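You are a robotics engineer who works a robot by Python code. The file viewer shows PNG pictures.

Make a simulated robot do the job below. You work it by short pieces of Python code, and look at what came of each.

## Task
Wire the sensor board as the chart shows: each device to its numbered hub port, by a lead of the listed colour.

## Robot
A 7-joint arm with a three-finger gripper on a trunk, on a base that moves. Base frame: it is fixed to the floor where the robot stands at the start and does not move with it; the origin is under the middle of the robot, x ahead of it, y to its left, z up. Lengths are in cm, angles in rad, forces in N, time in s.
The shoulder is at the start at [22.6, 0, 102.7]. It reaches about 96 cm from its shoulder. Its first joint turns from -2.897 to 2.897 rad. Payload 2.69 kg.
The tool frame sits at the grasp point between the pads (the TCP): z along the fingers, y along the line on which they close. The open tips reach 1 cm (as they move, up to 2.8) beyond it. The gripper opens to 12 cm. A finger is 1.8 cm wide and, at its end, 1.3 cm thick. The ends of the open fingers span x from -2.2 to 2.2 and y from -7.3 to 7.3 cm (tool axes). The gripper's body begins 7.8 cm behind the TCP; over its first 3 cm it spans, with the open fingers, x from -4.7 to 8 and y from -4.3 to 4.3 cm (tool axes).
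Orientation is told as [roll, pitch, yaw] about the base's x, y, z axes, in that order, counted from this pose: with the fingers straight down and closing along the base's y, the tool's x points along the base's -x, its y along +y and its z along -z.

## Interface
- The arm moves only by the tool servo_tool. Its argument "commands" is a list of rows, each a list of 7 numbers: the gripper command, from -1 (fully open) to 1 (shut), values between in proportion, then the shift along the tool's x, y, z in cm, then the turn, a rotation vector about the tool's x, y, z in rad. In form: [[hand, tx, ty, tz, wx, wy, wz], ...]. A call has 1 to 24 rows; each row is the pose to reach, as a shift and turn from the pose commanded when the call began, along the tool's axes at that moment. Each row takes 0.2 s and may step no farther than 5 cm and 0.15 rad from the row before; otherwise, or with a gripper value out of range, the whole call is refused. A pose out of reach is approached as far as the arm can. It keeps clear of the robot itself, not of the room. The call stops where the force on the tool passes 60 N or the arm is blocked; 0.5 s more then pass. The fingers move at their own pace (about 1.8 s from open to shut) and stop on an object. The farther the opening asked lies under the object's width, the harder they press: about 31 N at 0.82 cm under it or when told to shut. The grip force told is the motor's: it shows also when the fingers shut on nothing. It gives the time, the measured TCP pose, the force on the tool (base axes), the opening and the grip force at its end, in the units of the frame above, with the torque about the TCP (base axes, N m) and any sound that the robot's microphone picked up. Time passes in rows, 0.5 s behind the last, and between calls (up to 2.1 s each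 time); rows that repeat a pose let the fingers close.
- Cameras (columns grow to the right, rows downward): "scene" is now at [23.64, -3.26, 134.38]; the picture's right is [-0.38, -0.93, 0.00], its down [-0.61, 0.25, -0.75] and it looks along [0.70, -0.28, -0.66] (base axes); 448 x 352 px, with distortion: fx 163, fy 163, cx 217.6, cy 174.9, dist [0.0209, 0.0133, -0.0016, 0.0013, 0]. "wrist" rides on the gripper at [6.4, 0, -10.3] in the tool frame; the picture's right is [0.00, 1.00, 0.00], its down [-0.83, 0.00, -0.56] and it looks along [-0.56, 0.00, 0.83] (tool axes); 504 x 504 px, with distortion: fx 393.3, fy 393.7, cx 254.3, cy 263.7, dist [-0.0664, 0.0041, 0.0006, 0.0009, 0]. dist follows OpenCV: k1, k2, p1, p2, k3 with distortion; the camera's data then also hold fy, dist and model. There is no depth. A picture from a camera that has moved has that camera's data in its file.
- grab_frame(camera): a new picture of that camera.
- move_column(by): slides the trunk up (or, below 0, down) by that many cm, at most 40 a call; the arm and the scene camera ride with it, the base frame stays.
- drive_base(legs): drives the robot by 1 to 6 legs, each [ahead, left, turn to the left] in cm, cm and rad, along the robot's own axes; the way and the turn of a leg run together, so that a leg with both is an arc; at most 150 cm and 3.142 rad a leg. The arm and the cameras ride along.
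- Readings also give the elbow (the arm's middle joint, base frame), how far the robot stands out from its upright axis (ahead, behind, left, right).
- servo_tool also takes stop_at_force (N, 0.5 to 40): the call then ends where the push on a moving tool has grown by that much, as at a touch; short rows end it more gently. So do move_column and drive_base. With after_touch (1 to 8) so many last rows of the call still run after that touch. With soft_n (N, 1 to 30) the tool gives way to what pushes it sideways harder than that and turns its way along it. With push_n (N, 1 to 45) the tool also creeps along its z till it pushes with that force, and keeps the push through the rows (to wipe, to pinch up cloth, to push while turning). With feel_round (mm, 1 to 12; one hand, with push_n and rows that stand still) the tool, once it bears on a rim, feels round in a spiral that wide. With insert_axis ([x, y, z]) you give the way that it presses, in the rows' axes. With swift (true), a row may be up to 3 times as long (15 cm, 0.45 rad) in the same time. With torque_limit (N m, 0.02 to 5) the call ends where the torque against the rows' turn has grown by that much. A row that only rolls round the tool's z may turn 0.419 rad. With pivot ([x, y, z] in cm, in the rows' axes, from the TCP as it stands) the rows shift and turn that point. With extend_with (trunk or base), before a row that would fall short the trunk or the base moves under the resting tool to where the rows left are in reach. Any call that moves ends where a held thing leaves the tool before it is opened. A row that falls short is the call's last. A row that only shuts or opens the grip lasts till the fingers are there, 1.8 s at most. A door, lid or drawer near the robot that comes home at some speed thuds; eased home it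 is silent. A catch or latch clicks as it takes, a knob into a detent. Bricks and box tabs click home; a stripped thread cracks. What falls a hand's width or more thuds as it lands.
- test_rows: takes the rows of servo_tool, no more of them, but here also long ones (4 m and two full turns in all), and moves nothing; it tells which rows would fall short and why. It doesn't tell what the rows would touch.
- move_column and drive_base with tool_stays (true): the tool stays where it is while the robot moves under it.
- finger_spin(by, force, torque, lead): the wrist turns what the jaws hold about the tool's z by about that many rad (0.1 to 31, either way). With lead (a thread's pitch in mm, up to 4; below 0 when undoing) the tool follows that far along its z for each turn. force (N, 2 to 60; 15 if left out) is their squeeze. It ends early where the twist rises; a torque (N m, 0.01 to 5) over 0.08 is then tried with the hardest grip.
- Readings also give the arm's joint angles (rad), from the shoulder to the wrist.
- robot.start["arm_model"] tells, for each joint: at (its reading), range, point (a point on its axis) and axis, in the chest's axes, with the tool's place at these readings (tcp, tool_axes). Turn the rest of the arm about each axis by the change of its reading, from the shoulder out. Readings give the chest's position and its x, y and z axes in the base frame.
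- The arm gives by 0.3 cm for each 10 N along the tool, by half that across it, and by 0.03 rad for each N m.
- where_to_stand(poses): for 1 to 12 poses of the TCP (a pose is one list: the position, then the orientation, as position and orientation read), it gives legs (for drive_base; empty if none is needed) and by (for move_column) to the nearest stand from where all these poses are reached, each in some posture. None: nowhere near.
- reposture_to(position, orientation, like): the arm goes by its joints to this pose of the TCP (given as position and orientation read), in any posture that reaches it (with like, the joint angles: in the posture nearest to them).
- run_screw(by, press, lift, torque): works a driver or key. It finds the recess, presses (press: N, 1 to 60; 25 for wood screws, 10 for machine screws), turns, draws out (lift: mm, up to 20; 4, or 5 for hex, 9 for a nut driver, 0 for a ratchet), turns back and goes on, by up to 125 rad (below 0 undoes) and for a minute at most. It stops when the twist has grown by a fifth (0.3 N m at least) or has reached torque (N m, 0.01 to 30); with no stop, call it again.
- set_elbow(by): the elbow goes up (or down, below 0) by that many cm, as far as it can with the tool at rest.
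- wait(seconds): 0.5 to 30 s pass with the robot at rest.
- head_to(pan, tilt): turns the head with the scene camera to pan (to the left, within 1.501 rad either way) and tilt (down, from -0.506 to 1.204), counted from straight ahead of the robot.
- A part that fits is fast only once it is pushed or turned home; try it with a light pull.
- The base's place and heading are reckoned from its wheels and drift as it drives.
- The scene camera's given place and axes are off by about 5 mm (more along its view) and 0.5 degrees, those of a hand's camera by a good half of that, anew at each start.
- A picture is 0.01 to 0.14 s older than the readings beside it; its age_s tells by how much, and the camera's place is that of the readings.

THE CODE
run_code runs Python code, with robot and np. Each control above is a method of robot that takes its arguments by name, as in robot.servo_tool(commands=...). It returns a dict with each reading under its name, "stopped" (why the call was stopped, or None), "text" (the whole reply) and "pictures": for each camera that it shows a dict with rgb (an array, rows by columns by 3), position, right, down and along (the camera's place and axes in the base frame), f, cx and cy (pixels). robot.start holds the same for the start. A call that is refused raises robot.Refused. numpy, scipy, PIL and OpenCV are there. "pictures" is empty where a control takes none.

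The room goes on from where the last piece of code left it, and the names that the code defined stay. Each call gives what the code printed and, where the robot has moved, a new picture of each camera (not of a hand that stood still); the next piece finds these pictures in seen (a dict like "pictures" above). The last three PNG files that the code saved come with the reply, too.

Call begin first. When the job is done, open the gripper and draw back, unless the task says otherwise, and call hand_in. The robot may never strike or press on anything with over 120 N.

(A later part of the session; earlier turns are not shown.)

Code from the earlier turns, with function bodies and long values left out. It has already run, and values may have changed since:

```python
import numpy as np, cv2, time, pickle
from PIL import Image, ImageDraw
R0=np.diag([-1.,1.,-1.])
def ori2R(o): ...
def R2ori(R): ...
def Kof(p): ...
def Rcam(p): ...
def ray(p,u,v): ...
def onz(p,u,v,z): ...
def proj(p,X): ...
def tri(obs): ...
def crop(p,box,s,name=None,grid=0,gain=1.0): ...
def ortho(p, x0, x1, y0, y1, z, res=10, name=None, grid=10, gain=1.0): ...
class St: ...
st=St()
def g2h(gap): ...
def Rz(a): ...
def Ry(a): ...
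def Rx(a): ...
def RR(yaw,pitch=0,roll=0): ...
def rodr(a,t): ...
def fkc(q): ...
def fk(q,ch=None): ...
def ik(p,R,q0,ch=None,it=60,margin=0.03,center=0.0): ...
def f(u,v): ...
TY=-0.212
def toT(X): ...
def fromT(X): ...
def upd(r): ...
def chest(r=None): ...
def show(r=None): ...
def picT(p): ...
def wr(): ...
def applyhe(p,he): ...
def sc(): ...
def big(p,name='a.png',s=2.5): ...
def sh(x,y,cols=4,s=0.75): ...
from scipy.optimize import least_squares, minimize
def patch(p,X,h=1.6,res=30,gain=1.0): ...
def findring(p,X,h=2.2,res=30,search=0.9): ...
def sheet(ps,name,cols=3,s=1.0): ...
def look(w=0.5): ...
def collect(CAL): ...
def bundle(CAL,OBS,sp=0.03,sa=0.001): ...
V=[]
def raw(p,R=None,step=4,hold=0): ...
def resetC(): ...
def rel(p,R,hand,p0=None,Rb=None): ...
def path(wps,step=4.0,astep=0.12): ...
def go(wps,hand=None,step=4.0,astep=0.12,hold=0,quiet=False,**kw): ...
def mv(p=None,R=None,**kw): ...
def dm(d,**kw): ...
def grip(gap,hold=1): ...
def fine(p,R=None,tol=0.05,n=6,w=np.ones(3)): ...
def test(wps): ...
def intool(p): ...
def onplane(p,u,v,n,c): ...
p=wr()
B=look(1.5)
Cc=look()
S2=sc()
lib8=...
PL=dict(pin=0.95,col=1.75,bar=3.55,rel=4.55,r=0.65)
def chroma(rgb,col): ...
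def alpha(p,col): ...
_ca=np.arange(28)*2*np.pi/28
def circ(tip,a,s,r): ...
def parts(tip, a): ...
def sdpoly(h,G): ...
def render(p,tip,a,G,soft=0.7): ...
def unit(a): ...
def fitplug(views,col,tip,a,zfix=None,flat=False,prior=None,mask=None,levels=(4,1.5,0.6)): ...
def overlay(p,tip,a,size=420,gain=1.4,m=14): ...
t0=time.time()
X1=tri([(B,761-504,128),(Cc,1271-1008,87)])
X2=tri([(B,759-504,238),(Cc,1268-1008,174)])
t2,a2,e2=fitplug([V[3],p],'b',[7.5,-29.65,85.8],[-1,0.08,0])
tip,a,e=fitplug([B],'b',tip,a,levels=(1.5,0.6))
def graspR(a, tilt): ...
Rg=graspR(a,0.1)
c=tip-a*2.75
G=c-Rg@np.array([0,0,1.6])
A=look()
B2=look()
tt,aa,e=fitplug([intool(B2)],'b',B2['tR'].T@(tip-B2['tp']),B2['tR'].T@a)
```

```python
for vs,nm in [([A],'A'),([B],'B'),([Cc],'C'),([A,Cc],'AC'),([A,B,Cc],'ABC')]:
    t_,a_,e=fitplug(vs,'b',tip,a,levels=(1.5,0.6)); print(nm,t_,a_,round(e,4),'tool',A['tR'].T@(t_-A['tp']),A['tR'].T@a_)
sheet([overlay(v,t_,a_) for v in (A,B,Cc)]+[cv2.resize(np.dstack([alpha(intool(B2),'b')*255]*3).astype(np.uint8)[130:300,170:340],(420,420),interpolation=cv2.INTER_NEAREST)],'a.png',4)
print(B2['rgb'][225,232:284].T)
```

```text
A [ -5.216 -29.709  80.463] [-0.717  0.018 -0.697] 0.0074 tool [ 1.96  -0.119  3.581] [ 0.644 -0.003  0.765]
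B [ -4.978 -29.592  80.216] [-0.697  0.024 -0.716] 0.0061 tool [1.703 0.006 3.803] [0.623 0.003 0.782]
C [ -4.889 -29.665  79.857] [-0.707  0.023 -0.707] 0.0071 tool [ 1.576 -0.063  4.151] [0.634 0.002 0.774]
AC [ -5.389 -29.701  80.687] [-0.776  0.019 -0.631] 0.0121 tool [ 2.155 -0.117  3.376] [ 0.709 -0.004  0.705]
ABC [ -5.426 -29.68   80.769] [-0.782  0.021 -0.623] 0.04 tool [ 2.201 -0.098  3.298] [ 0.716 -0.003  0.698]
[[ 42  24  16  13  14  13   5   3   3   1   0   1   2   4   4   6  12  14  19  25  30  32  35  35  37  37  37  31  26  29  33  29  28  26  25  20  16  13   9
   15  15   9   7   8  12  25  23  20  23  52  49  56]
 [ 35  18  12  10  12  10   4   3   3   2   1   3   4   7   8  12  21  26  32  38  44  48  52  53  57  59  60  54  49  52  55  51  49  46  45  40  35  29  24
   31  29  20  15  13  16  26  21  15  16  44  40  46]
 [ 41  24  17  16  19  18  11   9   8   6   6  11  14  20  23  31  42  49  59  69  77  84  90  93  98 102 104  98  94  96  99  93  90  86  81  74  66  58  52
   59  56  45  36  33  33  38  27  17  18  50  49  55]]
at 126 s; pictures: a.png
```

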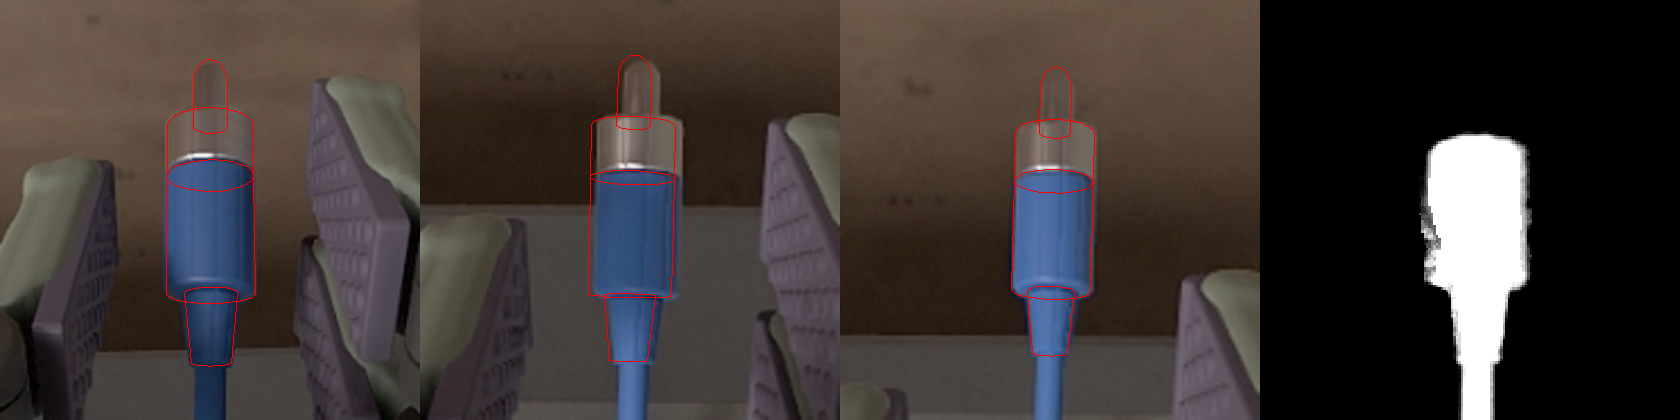

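```python
r=go([([-3,-29.7,92],RR(0)),([5,-29.7,104],RR(0,-0.1)),([14,-29.7,114],RR(0,-0.3))],step=2); show()
upd(robot.head_to(pan=0.2,tilt=0.7)); S2=sc(); crop(S2,(110,60,290,220),6,'b.png')
```

```text
t 130.5 p [ 14.09 -29.74 113.95] ori [-0.001 -0.298 -0.004] F [ 0.   0.7 -1.1] T [ 0.   -0.02 -0.01] gap 1.28 gf 17.8
   q [-1.372, 1.969, 1.021, 1.649, -1.923, -1.773, -0.454] elb [-21.8 -17.2 118.8] trunk 0.4 STOP None
   + ok True
at 132 s; pictures: scene, wrist, b.png
```

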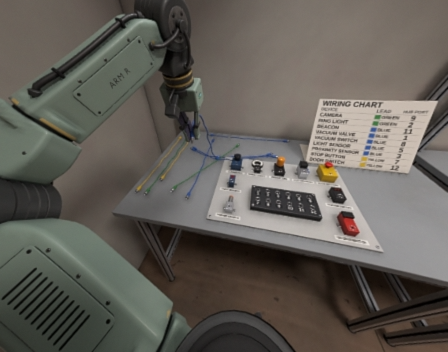

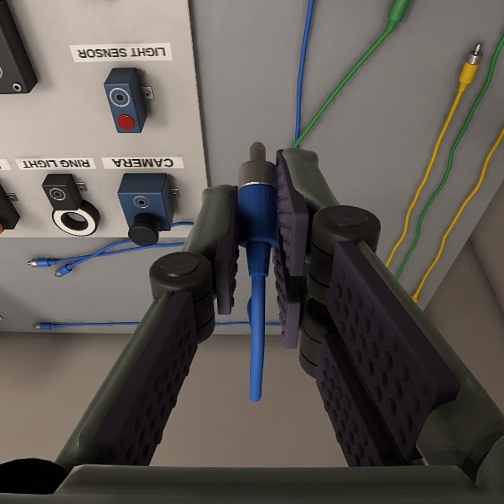

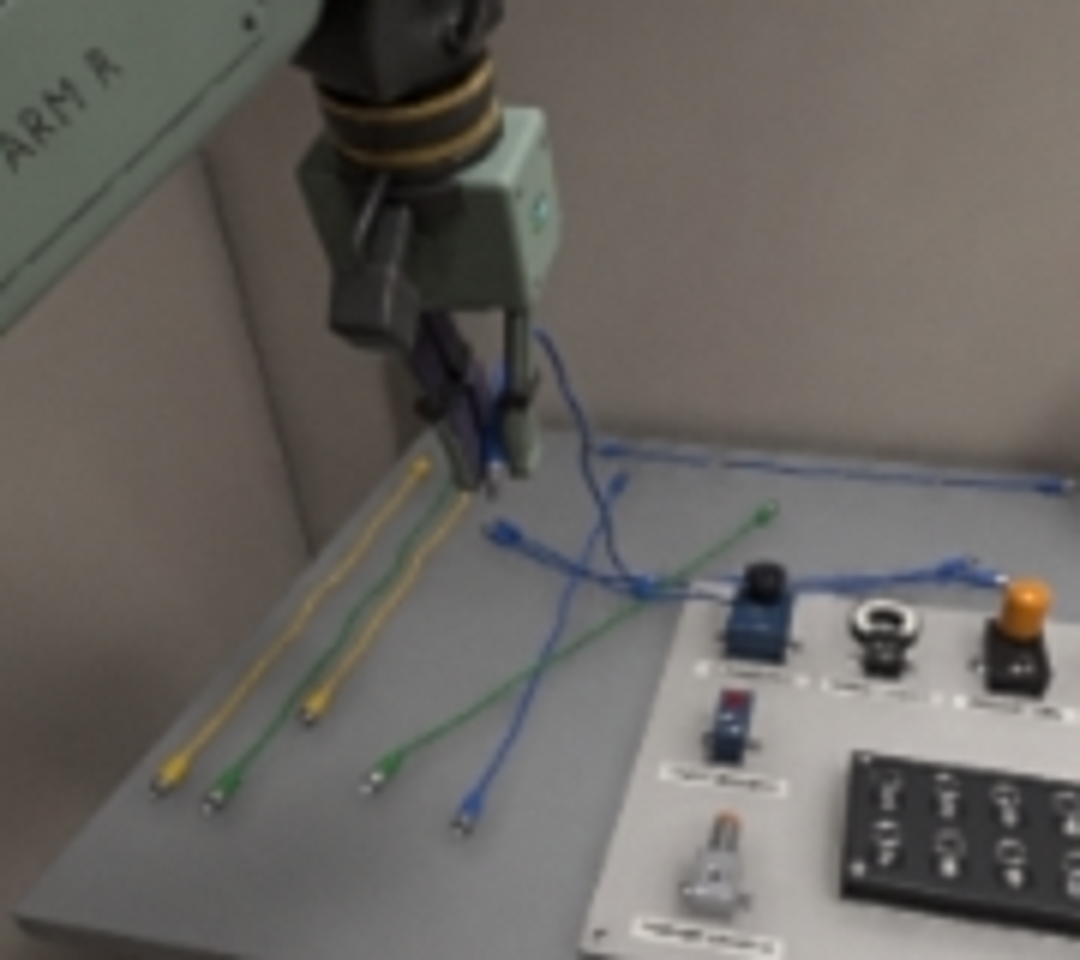

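```python
wp=[([24,-29.7,124],RR(0,-0.65)),([27,-29.7,131],RR(0,-0.8))]
test(wp); r=go(wp,step=2); show(); upd(robot.wait(seconds=1.0))
S2=sc(); crop(S2,(110,40,290,200),6,'b.png')
```

```text
every row is in reach
t 134.8 p [ 27.15 -29.6  130.93] ori [-0.    -0.793 -0.003] F [-0.1 -0.4  0.1] T [ 0.03 -0.01 -0.02] gap 1.28 gf 17.7
   q [-1.045, 2.012, 0.831, 1.204, -1.527, -1.63, -0.297] elb [-12.8 -22.2 120.8] trunk 0.4 STOP None
   + ok True
at 136 s; pictures: scene, wrist, b.png
```

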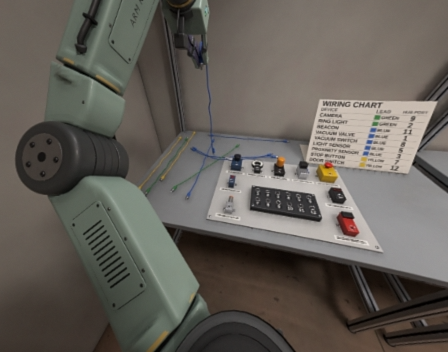

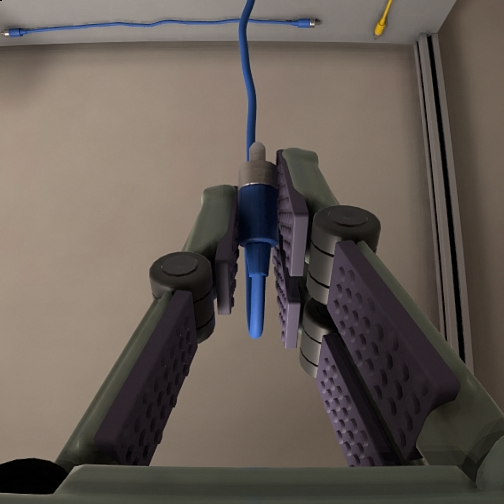

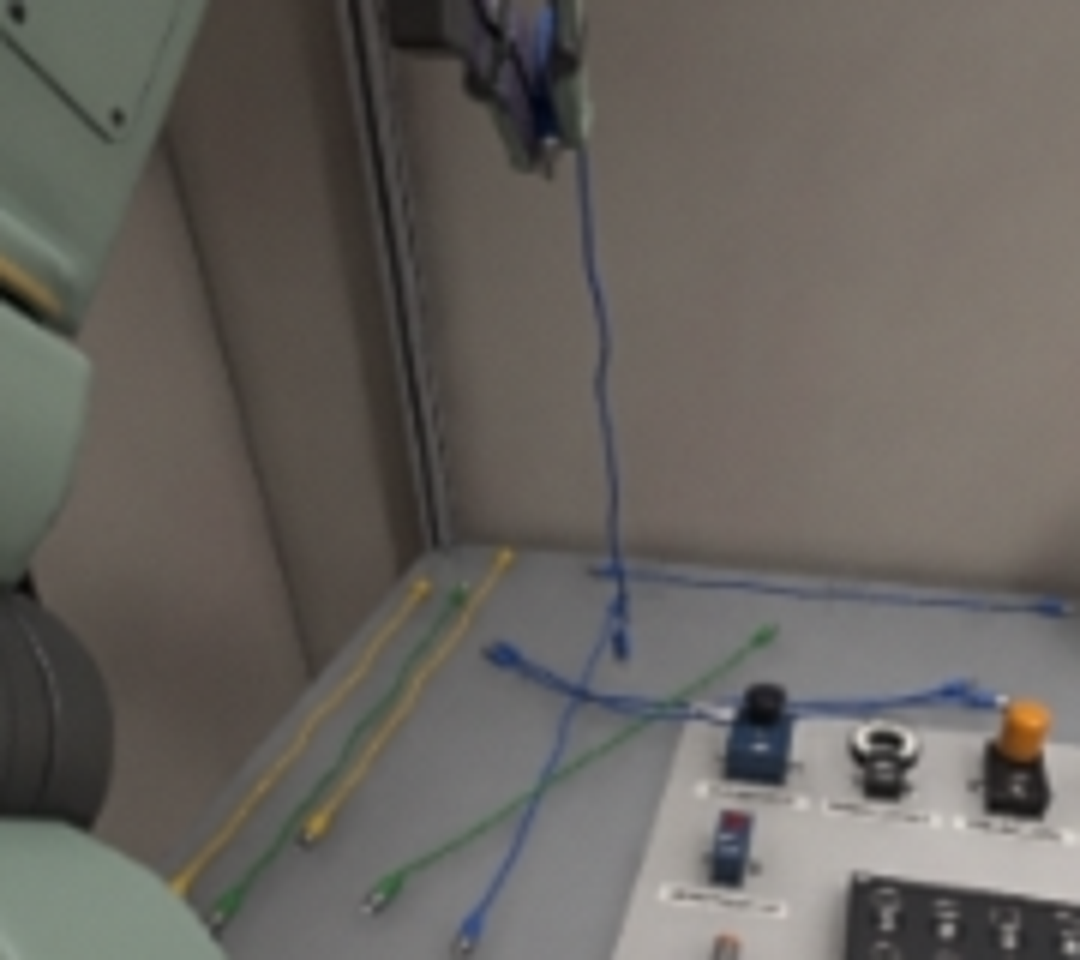

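```python
wp=[([27,-32,131],RR(0,-0.8)),([25,-32,120],RR(0,-0.6)),([16,-32,110],RR(0,-0.3)),([6,-32,98],RR(0,0)),([-3,-31,90],RR(0,0)),([-5.6,-31,87],RR(0,0)),([-5.4,-31,80.6],RR(0,0))]
test(wp); r=go(wp[:-1],step=1.5); r=go(wp[-1:],step=0.6,stop_at_force=4); show()
grip(4.0,hold=3); B=look(1.5); show()
dm([-0.5,0,3],step=1); 
S2=sc(); crop(S2,(120,120,300,280),5,'b.png')
sheet([B,look()],'a.png',2)
```

```text
every row is in reach
t 151.8 p [ -5.4  -31.06  80.64] ori [0.002 0.004 0.001] F [-0.3 -0.5 -0.1] T [-0.   -0.03  0.  ] gap 1.22 gf 17.7
   q [-1.819, 1.646, 1.529, 2.449, -1.655, -1.546, -0.623] elb [-36.9 -13.  104.9] trunk 0.4 STOP None
   + ok True
t 154.9 p [ -5.43 -31.03  80.49] ori [0.002 0.004 0.001] F [-0.5  0.1  0.1] T [0.01 0.   0.  ] gap 3.95 gf 0.1
   q [-1.819, 1.644, 1.529, 2.449, -1.651, -1.545, -0.623] elb [-36.5 -13.  105. ] trunk 1.5 STOP None
   + mean force [0.03, -0.02, 0.02]
at 159 s; pictures: scene, wrist, b.png, a.png
```

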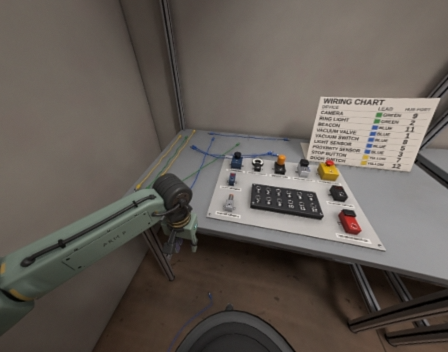

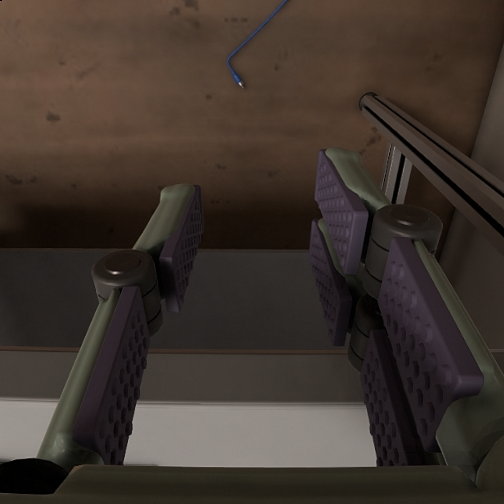

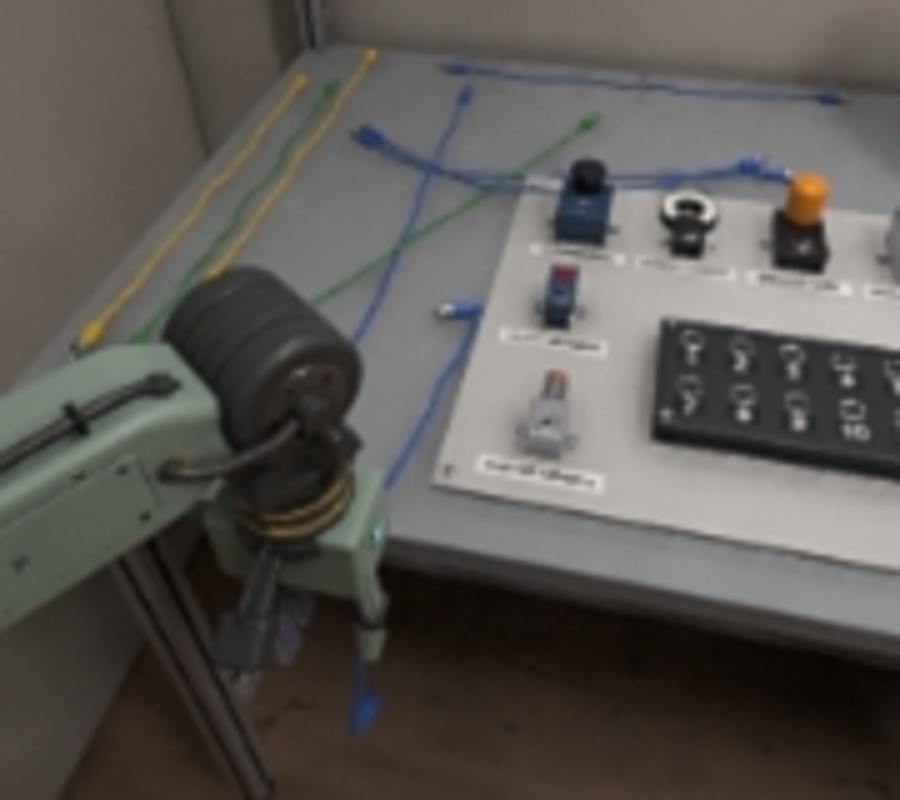

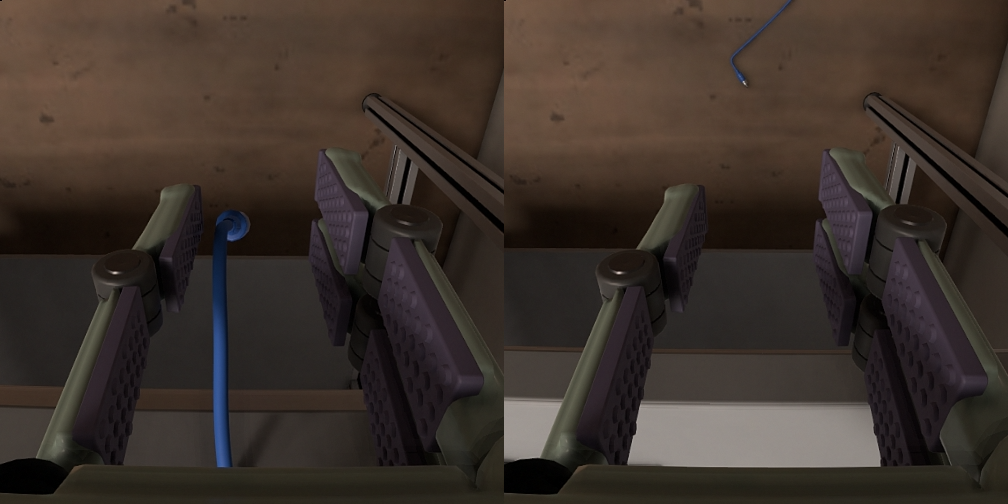

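```python
r=go([([-5,-30,96],RR(0)),([-3,-27,98],RR(0,0.55))],hand=-1,step=2); show(); A=look()
upd(robot.head_to(pan=0.3,tilt=1.0)); S2=sc()
ortho(A,-70,20,-80,10,0.5,9,'a.png',gain=1.6); ortho(S2,-70,20,-80,10,0.5,9,'b.png',gain=1.6)
x,y,h=st.r['robot x, y, heading']; print(toT([x,y,0]))
```

```text
SHORT by 0.72 0.088
t 164.0 p [ -3.3  -27.62  97.8 ] ori [-0.001  0.462  0.004] F [-0.3 -0.2 -0.5] T [-0.01 -0.02 -0.02] gap 11.98 gf 0.0
   q [-1.546, 1.967, 1.388, 1.936, -2.211, -2.007, -0.475] elb [-27.1 -15.9 116.5] trunk 1.5 STOP None
   + out of reach, approached as far as the arm can row 12 (row 12: the arm would meet the robot's body; short by 0.8 cm and 0.087 rad)
   + ok False
[-53.13  -48.853   0.   ]
at 167 s; pictures: scene, wrist, a.png, b.png
```

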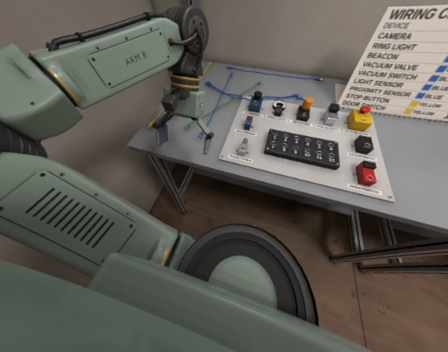

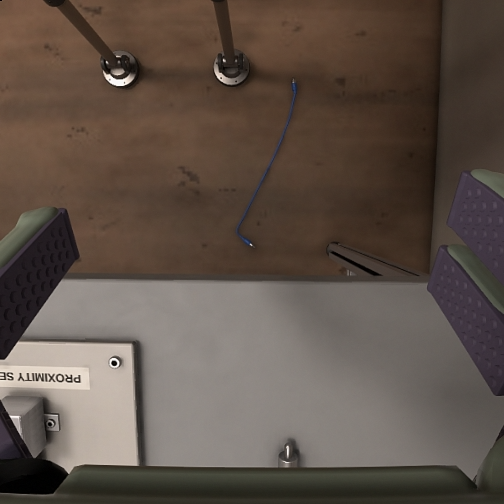

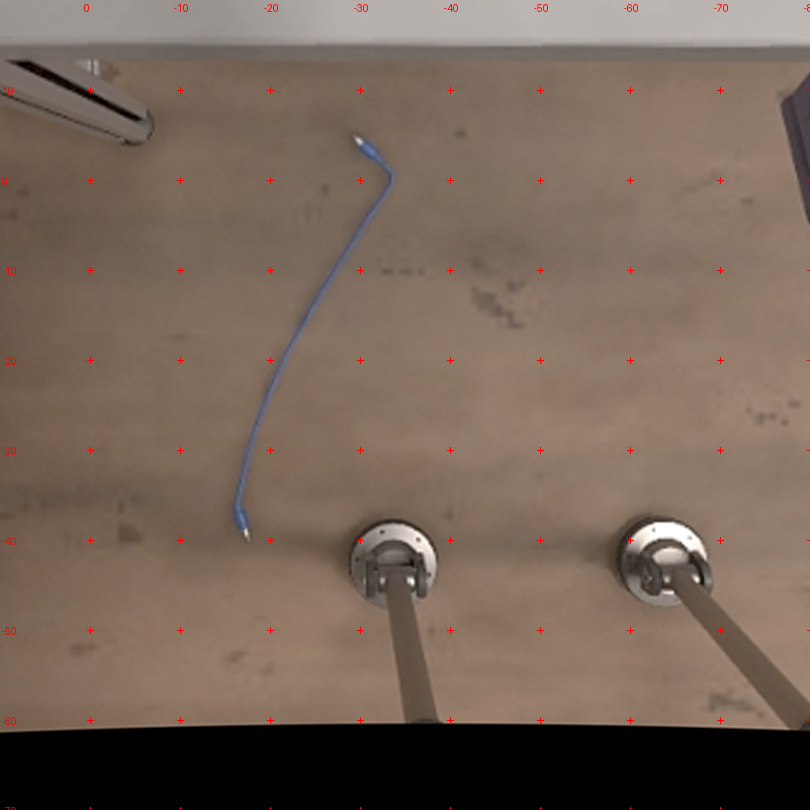

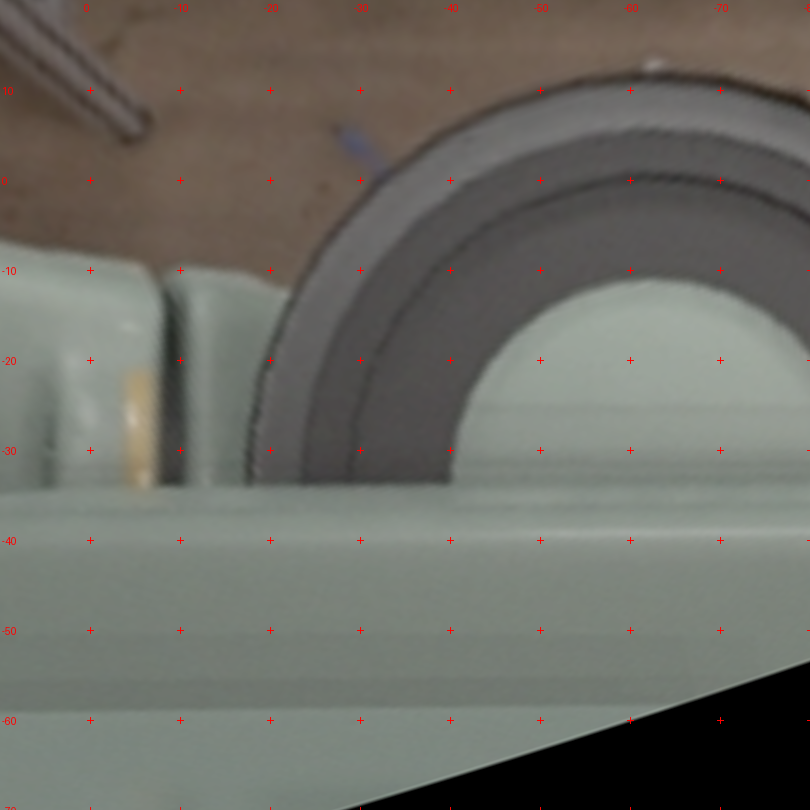

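```python
ims=[]
for pan,tilt in [(1.5,0.2),(-1.5,0.2)]:
    upd(robot.head_to(pan=pan,tilt=tilt)); ims.append(sc())
sheet(ims,'a.png',2,1.7)
print(onz(A,437,100,0),onz(A,432,250,0))
upd(robot.head_to(pan=0.3,tilt=0.8));
def toBpose(p,R): return [float(x) for x in fromT(p)],[float(x) for x in R2ori(Rz(TY)@R)]
pp,oo=toBpose([-37.5,-17,3],RR(0))
print(robot.where_to_stand(poses=[pp+oo])['text'])
```

```text
[-35.346  22.711   0.   ] [ 6.013 23.511  0.   ]
legs: [[-22.5, 0.0, 0.0]]
by: -30.0
at 179 s; pictures: scene, wrist, a.png
```

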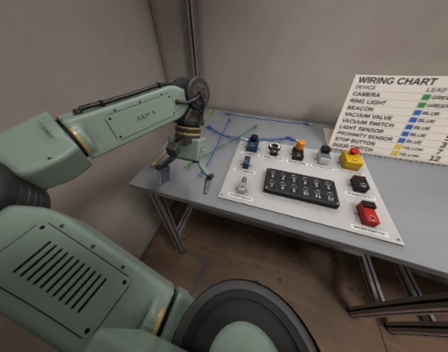

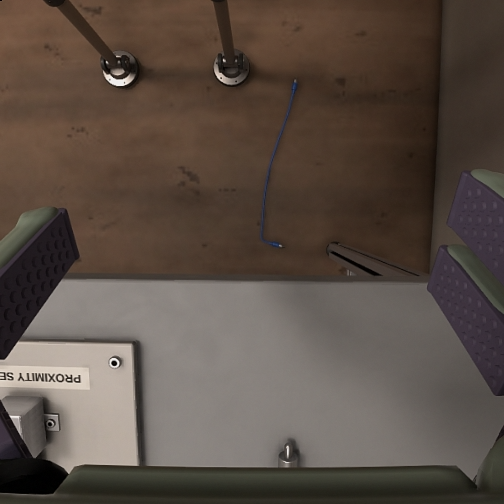

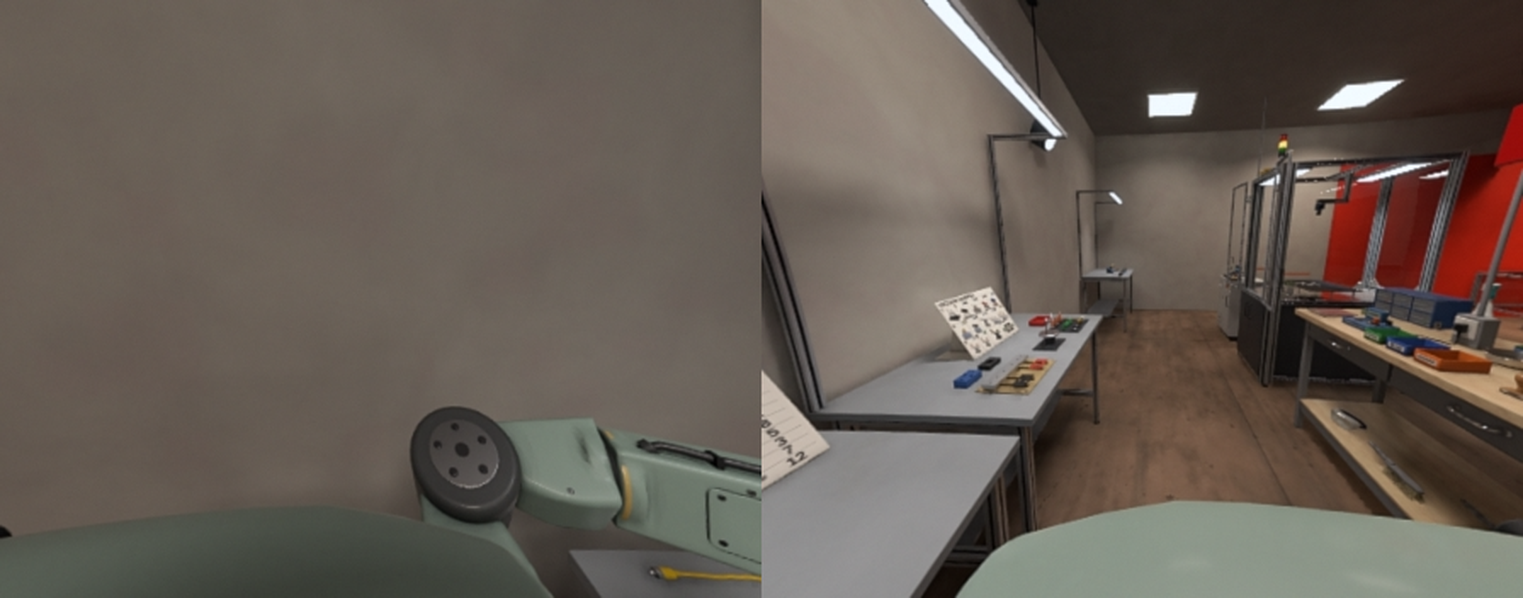

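```python
p=ims[1]
foot=onz(p,1299/1.7-448,428/1.7,0); print(foot)
o,d=ray(p,1299/1.7-448,311/1.7); t=np.linalg.norm((foot-o)[:2])/np.linalg.norm(d[:2]); top=o+d*t; print(top)
for uv in [(1400,360),(1520,422)]: print(onz(p,uv[0]/1.7-448,uv[1]/1.7,top[2]))
print(st.r['stands out'])
```

```text
[-148.015 -255.745    0.   ]
[-140.487 -259.785   89.664]
[-139.142 -177.439   89.664]
[-135.426 -138.675   89.664]
[66.9, 30.6, 40.4, 30.6]
at 179 s; pictures: none, as the robot has not moved
```

```python
r=go([([-3,-25,94],RR(0,0.2))],step=2)
r=upd(robot.drive_base(legs=[[-28,0,0]])); resetC(); show()
r=upd(robot.move_column(by=-30)); resetC(); show(); print(r['stands out'])
r=upd(robot.move_column(by=-18)); resetC(); show(); print(r['stands out'],chest())
A=look(); ortho(A,-60,10,-50,10,0.6,12,'a.png',gain=1.6)
```

```text
t 184.4 p [-29.48 -25.33  94.06] ori [-0.     0.202 -0.01 ] F [-0.3 -0.9  0.6] T [ 0.02 -0.02 -0.05] gap 11.98 gf 0.1
   q [-1.702, 1.848, 1.321, 2.063, -2.016, -1.838, -0.414] elb [-58.6 -13.9 113. ] trunk 1.4 STOP None
t 189.0 p [-29.46 -25.34  64.2 ] ori [-0.     0.202 -0.01 ] F [-0.1  0.8 -0.1] T [ 0.01  0.   -0.03] gap 11.98 gf 0.1
   q [-1.703, 1.85, 1.319, 2.061, -2.018, -1.84, -0.412] elb [-58.8 -14.2  83. ] trunk 31.4 STOP None
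[61.0, 30.6, 41.8, 30.6]
t 192.0 p [-29.38 -25.27  46.06] ori [-0.     0.202 -0.01 ] F [ 0.2 -0.1 -0.2] T [0.02 0.   0.02] gap 11.98 gf 0.1
   q [-1.702, 1.845, 1.321, 2.065, -2.012, -1.838, -0.414] elb [-59.2 -14.   65.2] trunk 49.4 STOP None
[61.0, 30.6, 41.8, 30.6] (array([-67.538, -48.732,  54.39 ]), array([[ 1.   , -0.003,  0.   ],
       [ 0.003,  1.   ,  0.   ],
       [ 0.   ,  0.   ,  1.   ]]))
at 193 s; pictures: scene, wrist, a.png
```

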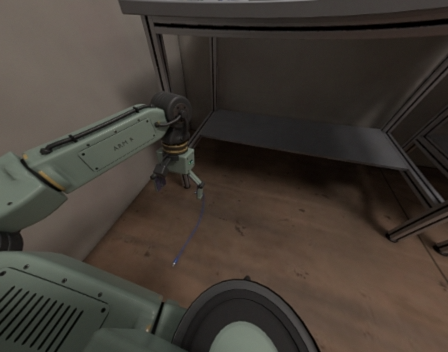

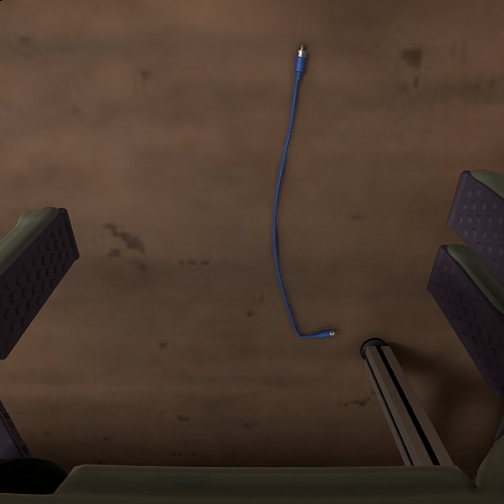

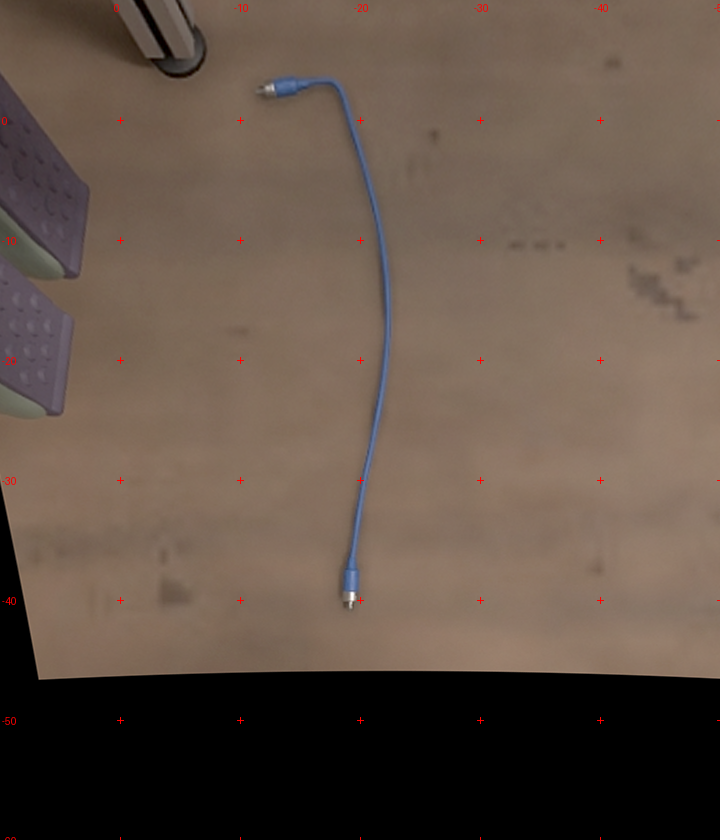

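```python
wp=[([-35,-21,25],RR(0,0.1)),([-37,-19,9],RR(0,0.1))]; test(wp)
r=go(wp,hand=g2h(4),step=2.5); show(); A=look()
dm([0,3,-1]); B=look(); 
tip,a,e=fitplug([B],'b',[-40.7,-19,0.65],[-1,0,0],zfix=0.65,flat=True); print(tip,a,e)
t1,a1,e=fitplug([A],'b',tip,a,zfix=0.65,flat=True); print(t1,a1,e)
t2,a2,e=fitplug([A,B],'b',tip,a); print(t2,a2,e)
sheet([overlay(A,t1,a1),overlay(B,tip,a)],'a.png',2)
```

```text
every row is in reach
t 199.7 p [-37.28 -19.     8.93] ori [-0.004  0.101  0.003] F [-0.1 -0.8  0.9] T [-0.03 -0.01  0.04] gap 4.04 gf 0.1
   q [-1.906, 1.47, 2.14, 2.044, -1.225, -1.222, -0.243] elb [-66.5 -13.9  49. ] trunk 49.4 STOP None
   + ok True
[-37.934 -18.653   2.837] [-0.269  0.154  0.951] 814.4150480707397
[-37.874 -19.333   2.867] [-0.267  0.013  0.964] 836.6209563132063
[-34.197 -19.967 -10.946] [-0.261  0.076  0.962] 6.769389690829045
at 203 s; pictures: scene, wrist, a.png
```

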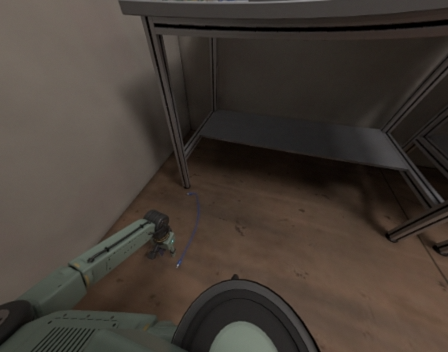

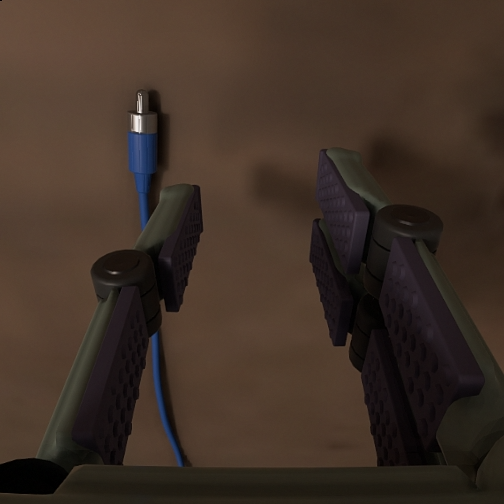

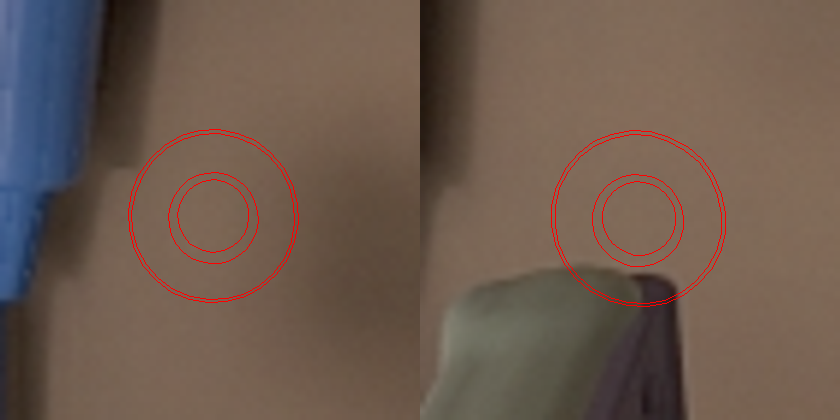

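```python
lib9=r'''
def orthoA(p,A,x0,x1,y0,y1,z,res):
    H=int((x1-x0)*res);Wd=int((y1-y0)*res)
    X,Y=np.meshgrid(x0+(np.arange(H)+.5)/res,y0+(np.arange(Wd)+.5)/res,indexing='ij'); P=np.stack([X.ravel(),Y.ravel(),np.full(X.size,z)],1)
    uv=proj(p,P); Xc=(P-np.array(p['position']))@Rcam(p); uv[(Xc[:,2]<1)|(np.hypot(Xc[:,0],Xc[:,1])>1.2*Xc[:,2])]=-10
    uv=uv.reshape(H,Wd,2).astype(np.float32); return cv2.remap(A,uv[...,0],uv[...,1],cv2.INTER_LINEAR)
def findplug(p,col,near,z,rad=5,a0=None,dang=0.8,res=8):
    h=rad+3.2; O=orthoA(p,alpha(p,col),near[0]-h,near[0]+h,near[1]-h,near[1]+h,z,res)
    g=(np.arange(int(6*res)+1)-3*res)/res; X,Y=np.meshgrid(g,g,indexing='ij'); best=(-1e9,)
    for th in np.arange(0,2*np.pi,np.pi/24):
        a=np.array([np.cos(th),np.sin(th),0])
        if a0 is not None and a[:2]@unit(a0[:2])<np.cos(dang): continue
        s=X*a[0]+Y*a[1]; w=np.abs(-X*a[1]+Y*a[0])
        T=np.where((np.abs(s)<2.6)&(w<1.2),-0.6,0); T[(s>0.95)&(s<2.6)&(w<0.7)]=-1.2
        T[(np.abs(s)<0.9)&(w<0.66)]=1; T[(s<=-0.9)&(s>-1.9)&(w<0.35)]=1; T[(s<=-1.9)&(s>-2.6)&(w<0.22)]=1
        M=cv2.matchTemplate(O,T.astype(np.float32),cv2.TM_CCORR)/T[T>0].sum()
        i,j=np.unravel_index(M.argmax(),M.shape)
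        if M[i,j]>best[0]: best=(M[i,j],np.array([near[0]-h+(i+3*res+.5)/res,near[1]-h+(j+3*res+.5)/res,z]),a)
    return best[1]+best[2]*2.75,best[2],best[0]
def rl(r,f=0.4): return np.sign(r)*f*np.sqrt(2*(np.sqrt(1+(r/f)**2)-1))
def fitplug(views,col,tip,a,zfix=None,flat=False,prior=None,mask=None,levels=(3,1.5,0.6)):
    tip=np.array(tip,float);a=unit(a)
    for sg in levels:
        D=[]
        for p in views:
            P=np.vstack([circ(tip,a,0.6,0.9),circ(tip,a,PL['rel']+0.3,0.9)]); uv=proj(p,P)
            h=uv[cv2.convexHull(uv.astype(np.float32),returnPoints=False)[:,0]]; m=2+2.5*sg
            lo=np.maximum(uv.min(0)-m,0).astype(int);hi=np.minimum(uv.max(0)+m,503).astype(int); stp=2 if sg>1 else 1
            U,Vv=np.meshgrid(np.arange(lo[0],hi[0]+1,stp),np.arange(lo[1],hi[1]+1,stp)); G=np.stack([U.ravel(),Vv.ravel()],1)
            G=G[sdpoly(h,G.astype(float))<m]
            if mask is not None: G=G[mask(p,G)]
            al=alpha(p,col); al=cv2.GaussianBlur(al,(0,0),sg) if sg>1 else al
            D.append((p,G.astype(float),al[G[:,1],G[:,0]]))
        e1=unit(np.cross(a,[0,0,1.] if abs(a[2])<0.95 else [1.,0,0]));e2=np.cross(a,e1);c0=tip-a*2.75;a0=a
        def un(x):
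            aa=unit(a0+x[3]*e1+x[4]*e2); return c0+x[:3]+aa*2.75,aa
        def res(x):
            t,aa=un(x); r=[rl(render(p,t,aa,G,max(sg,0.5))-v) for p,G,v in D]
            if zfix is not None: r.append([(t[2]-aa[2]*2.3-zfix)*60])
            if flat: r.append([aa[2]*100])
            if prior is not None: r.append(prior(t,aa))
            r.append(x*0.3)
            return np.concatenate(r)
        o=least_squares(res,np.zeros(5),x_scale=[1,1,1,.5,.5],max_nfev=15,ftol=1e-3,jac=lambda x:(lambda r0:np.stack([(res(x+d)-r0)/0.004 for d in np.eye(5)*0.004],1))(res(x)))
        tip,a=un(o.x)
    n=sum(v.sum() for _,_,v in D)
    return tip,a,float((o.fun**2).sum()/max(n,1))
def flatplug(p,col,near,z,rad=5,a0=None,flat=True):
    t,a,s=findplug(p,col,near,z,rad,a0); t,a,e=fitplug([p],col,t,a,zfix=z,flat=flat); return t,a,e,s
'''
open('lib9.py','w').write(lib9); exec(lib9)
t0=time.time()
t1,a1,e,s1=flatplug(A,'b',[-38,-19],0.65); print(t1,a1,e,s1)
tip,a,e,s1=flatplug(B,'b',[-38,-19],0.65); print(tip,a,e,s1,time.time()-t0)
print(fitplug([A,B],'b',tip,a)); print(fitplug([B],'b',tip,a))
sheet([overlay(A,t1,a1),overlay(B,tip,a)],'a.png',2)
```

```text
[-41.243 -20.507   0.656] [-0.987  0.163  0.005] 0.04167837338711489 0.8438629435601636
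[-41.199 -21.142   0.663] [-0.993  0.12   0.008] 0.03899163583065847 0.8702278493720794 1.7445783615112305
(array([-41.742, -20.149,   4.136]), array([-0.913,  0.195,  0.357]), 0.11839934275568836)
(array([-40.89, -21.58,  -0.86]), array([-0.991,  0.1  , -0.087]), 0.011653614511235252)
at 203 s; pictures: a.png
```

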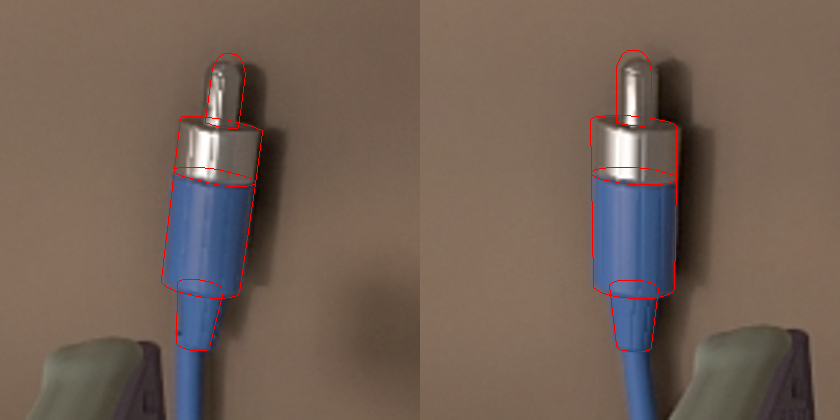

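```python
mv([-37,-20.5,9],RR(0,0.1),hand=g2h(6))
for i in range(6):
    B=look(2.0); tip,a,e,s1=flatplug(B,'b',tip[:2]+[2.7,0],0.65); print(st.r['t'],tip,a,round(e,3),round(s1,2))
```

```text
208.7 [-41.141 -21.424   0.652] [-0.952  0.306  0.003] 0.079 0.8
212.2 [-41.368 -21.723   0.655] [-0.977  0.214  0.004] 0.047 0.83
215.8 [-41.557 -22.859   0.656] [-0.993  0.116  0.005] 0.037 0.83
219.2 [-41.475 -24.502   0.656] [-0.999 -0.032  0.005] 0.053 0.83
222.7 [-41.058 -26.814   0.655] [-0.958 -0.288  0.005] 0.076 0.82
226.9 [-40.387 -28.577   0.653] [-0.879 -0.476  0.003] 0.095 0.8
at 227 s; pictures: scene, wrist
```

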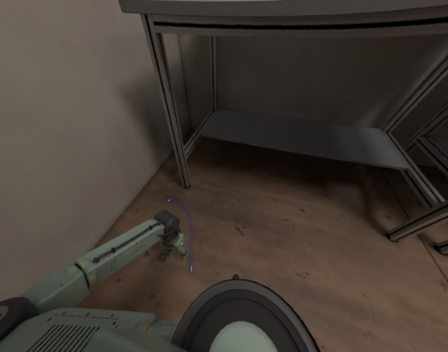

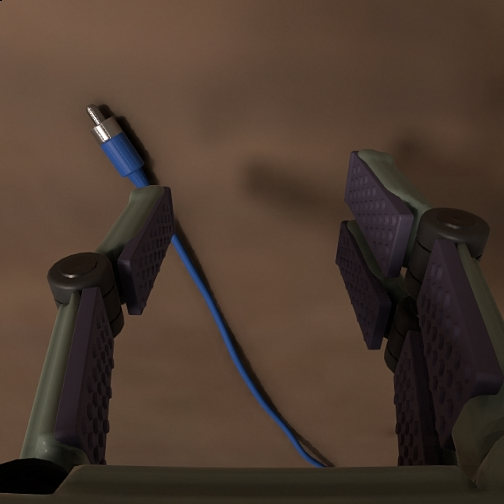

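```python
def toolgoal(tip,a,z,s=2.45):
    c=tip-a*s; return np.array([c[0],c[1],z]),Rz(np.arctan2(-a[1],-a[0]))@R0
for z in (7.5,5.5):
    B=wr(); tip,a,s1=findplug(B,'b',(tip-a*2.7)[:2],0.65,rad=5); print(st.r['t'],tip,a,s1)
    G,Rg=toolgoal(tip,a,z); mv(G,Rg)
B=wr(); tip,a,s1=findplug(B,'b',(tip-a*2.7)[:2],0.65,rad=4); print(st.r['t'],tip,a,s1)
G,Rg=toolgoal(tip,a,2.6)
if s1>0.6:
    r=mv(G,Rg,hand=g2h(5),step=0.5,stop_at_force=4); show()
    grip(1.8); A=wr(); show()
    big(A,'a.png',1.5)
```

```text
226.9 [-39.816 -29.48    0.65 ] [-0.924 -0.383  0.   ] 0.8413651077835648
231.7 [-39.091 -30.085   0.65 ] [-0.866 -0.5    0.   ] 0.8411715446262185
233.2 [-39.022 -30.497   0.65 ] [-0.866 -0.5    0.   ] 0.8256221386270786
STOPPED: stopped in row 6: the force on the tool changed by as much as was asked; the commanded pose now lies on the row's line, as far along as the tool got
t 235.8 p [-36.79 -29.13   2.87] ori [0.001 0.004 0.523] F [ 0.1 -0.1  0.3] T [-0.05  0.01  0.  ] gap 4.99 gf 0.0
   q [-1.724, 1.466, 2.409, 2.162, -0.929, -0.986, -1.204] elb [-60.9 -13.3  48.3] trunk 49.3 STOP stopped in row 6: the force on the tool changed by as much as was asked; the commanded pose now lies on the row's line, as far along as the tool got
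   + stopped in row 6 the force on the tool changed by as much as was asked; the commanded pose now lies on the row's line, as far along as the tool got
   + ok False
t 237.5 p [-36.9  -29.21   2.71] ori [0.001 0.004 0.523] F [ 0.2 -0.9  1. ] T [-0.02  0.05  0.02] gap 1.79 gf 0.4
   q [-1.728, 1.466, 2.41, 2.164, -0.927, -0.986, -1.204] elb [-60.9 -13.3  48.3] trunk 49.3 STOP None
   + mean force [0.12, -0.2, 0.4]
   + ok True
at 238 s; pictures: scene, wrist, a.png
```

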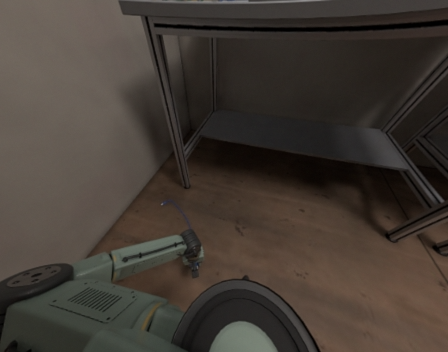

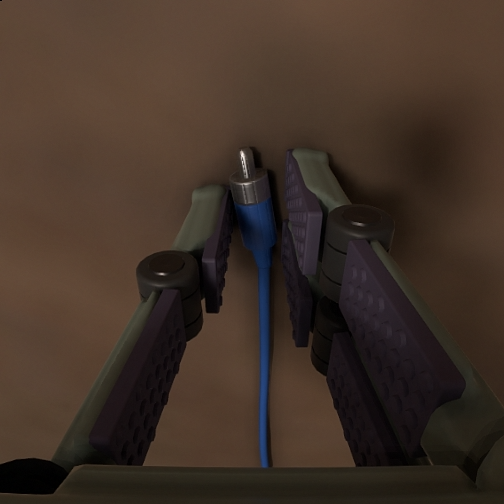

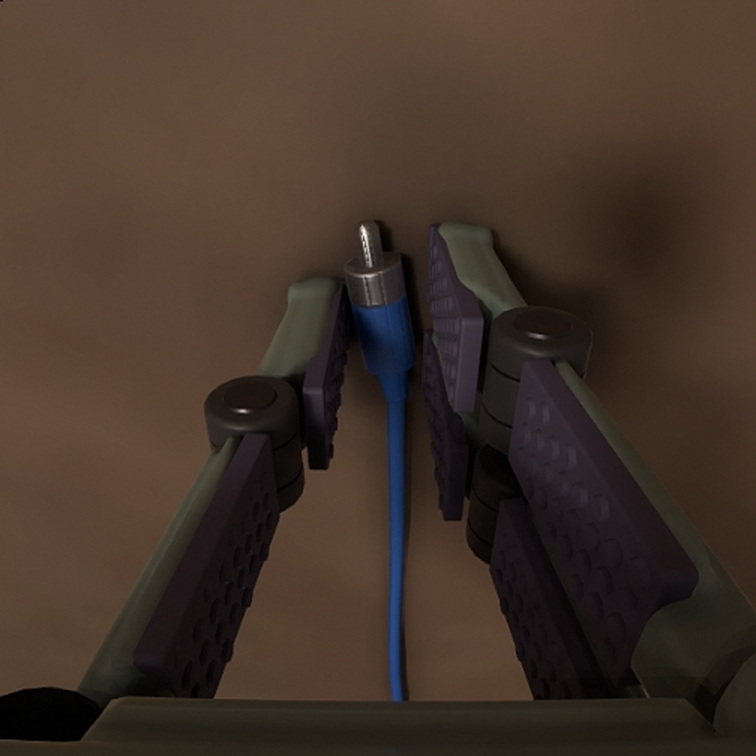

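```python
r=dm([0,0,-0.6],step=0.1,stop_at_force=3,quiet=True); show()
grip(0.7,hold=2); show(); A=look()
r=go([(st.Cp+[0,0,6],None),([-34,-25,25],RR(0.2)),([-30,-25,42],RR(0,0))],step=2.5); show(); B=look()
sheet([crop(A,(150,80,370,300),2.5,None,0,1.5),crop(B,(150,80,370,300),2.5,None,0,1.5)],'a.png',2)
```

```text
t 241.5 p [-36.9  -29.21   2.71] ori [0.001 0.004 0.523] F [-1.  -0.3  1.4] T [-0.01  0.01 -0.04] gap 1.79 gf 0.0
   q [-1.728, 1.464, 2.41, 2.164, -0.927, -0.986, -1.204] elb [-60.9 -13.3  48.3] trunk 49.1 STOP stopped in row 2: the force on the tool changed by as much as was asked; the commanded pose now lies on the row's line, as far along as the tool got
   + stopped in row 2 the force on the tool changed by as much as was asked; the commanded pose now lies on the row's line, as far along as the tool got
   + ok False
t 242.8 p [-36.9  -29.21   2.72] ori [0.001 0.004 0.523] F [0.7 0.5 0. ] T [-0.01 -0.01 -0.01] gap 1.26 gf 17.8
   q [-1.728, 1.464, 2.41, 2.164, -0.927, -0.986, -1.204] elb [-60.9 -13.3  48.3] trunk 49.1 STOP None
   + mean force [-0.08, 0.24, -0.15]
   + ok True
t 247.9 p [-30.16 -25.03  41.92] ori [-0.002 -0.007  0.004] F [ 0.4  1.5 -0.4] T [ 0.02  0.02 -0.05] gap 1.26 gf 18.1
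   q [-1.887, 1.874, 1.384, 2.239, -1.92, -1.52, -0.374] elb [-65.  -15.2  65.6] trunk 49.1 STOP None
   + ok True
at 249 s; pictures: scene, wrist, a.png
```

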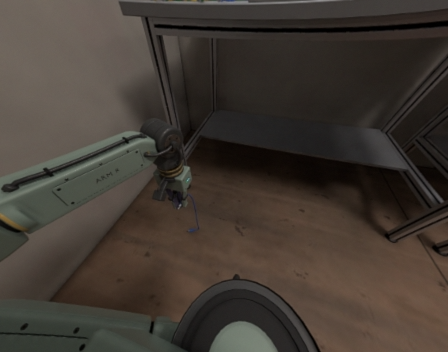

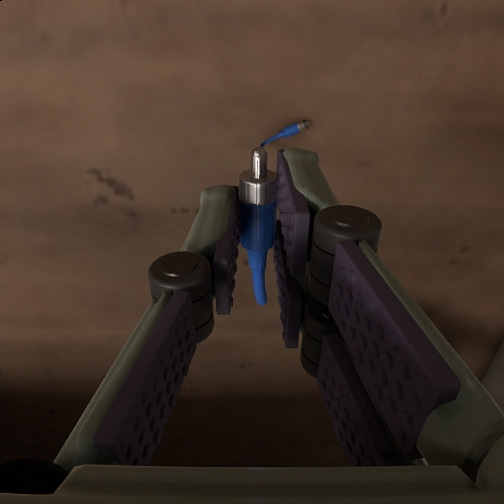

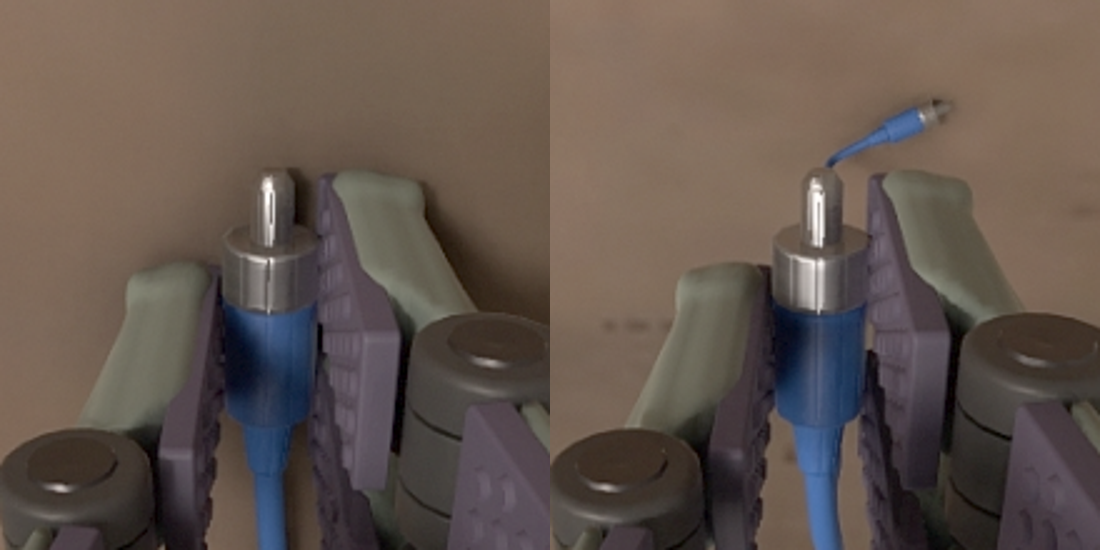

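```python
r=upd(robot.move_column(by=30)); r=upd(robot.move_column(by=18.5)); resetC(); show()
wp=[([-24,-27,110],RR(0,-0.3)),([-18,-29,134],RR(0,-0.85))]; test(wp); r=go(wp,step=2.5); show()
upd(robot.head_to(pan=0.3,tilt=0.55)); upd(robot.wait(seconds=1)); S2=sc(); big(S2,'a.png',2.5)
```

```text
t 255.9 p [-30.12 -25.03  90.43] ori [ 0.    -0.007  0.004] F [ 1.3 -0.1  0.9] T [-0.01 -0.02  0.  ] gap 1.26 gf 18.6
   q [-1.887, 1.878, 1.382, 2.238, -1.923, -1.518, -0.372] elb [-65.1 -15.  114.2] trunk 0.6 STOP None
every row is in reach
t 260.5 p [-17.92 -29.09 133.98] ori [ 0.004 -0.843 -0.007] F [-0.   0.5  0.5] T [-0.02  0.02  0.02] gap 1.26 gf 17.9
   q [-1.442, 1.97, 0.515, 1.595, -1.754, -1.768, -0.436] elb [-51.8 -17.2 119.7] trunk 0.6 STOP None
   + ok True
at 263 s; pictures: scene, wrist, a.png
```

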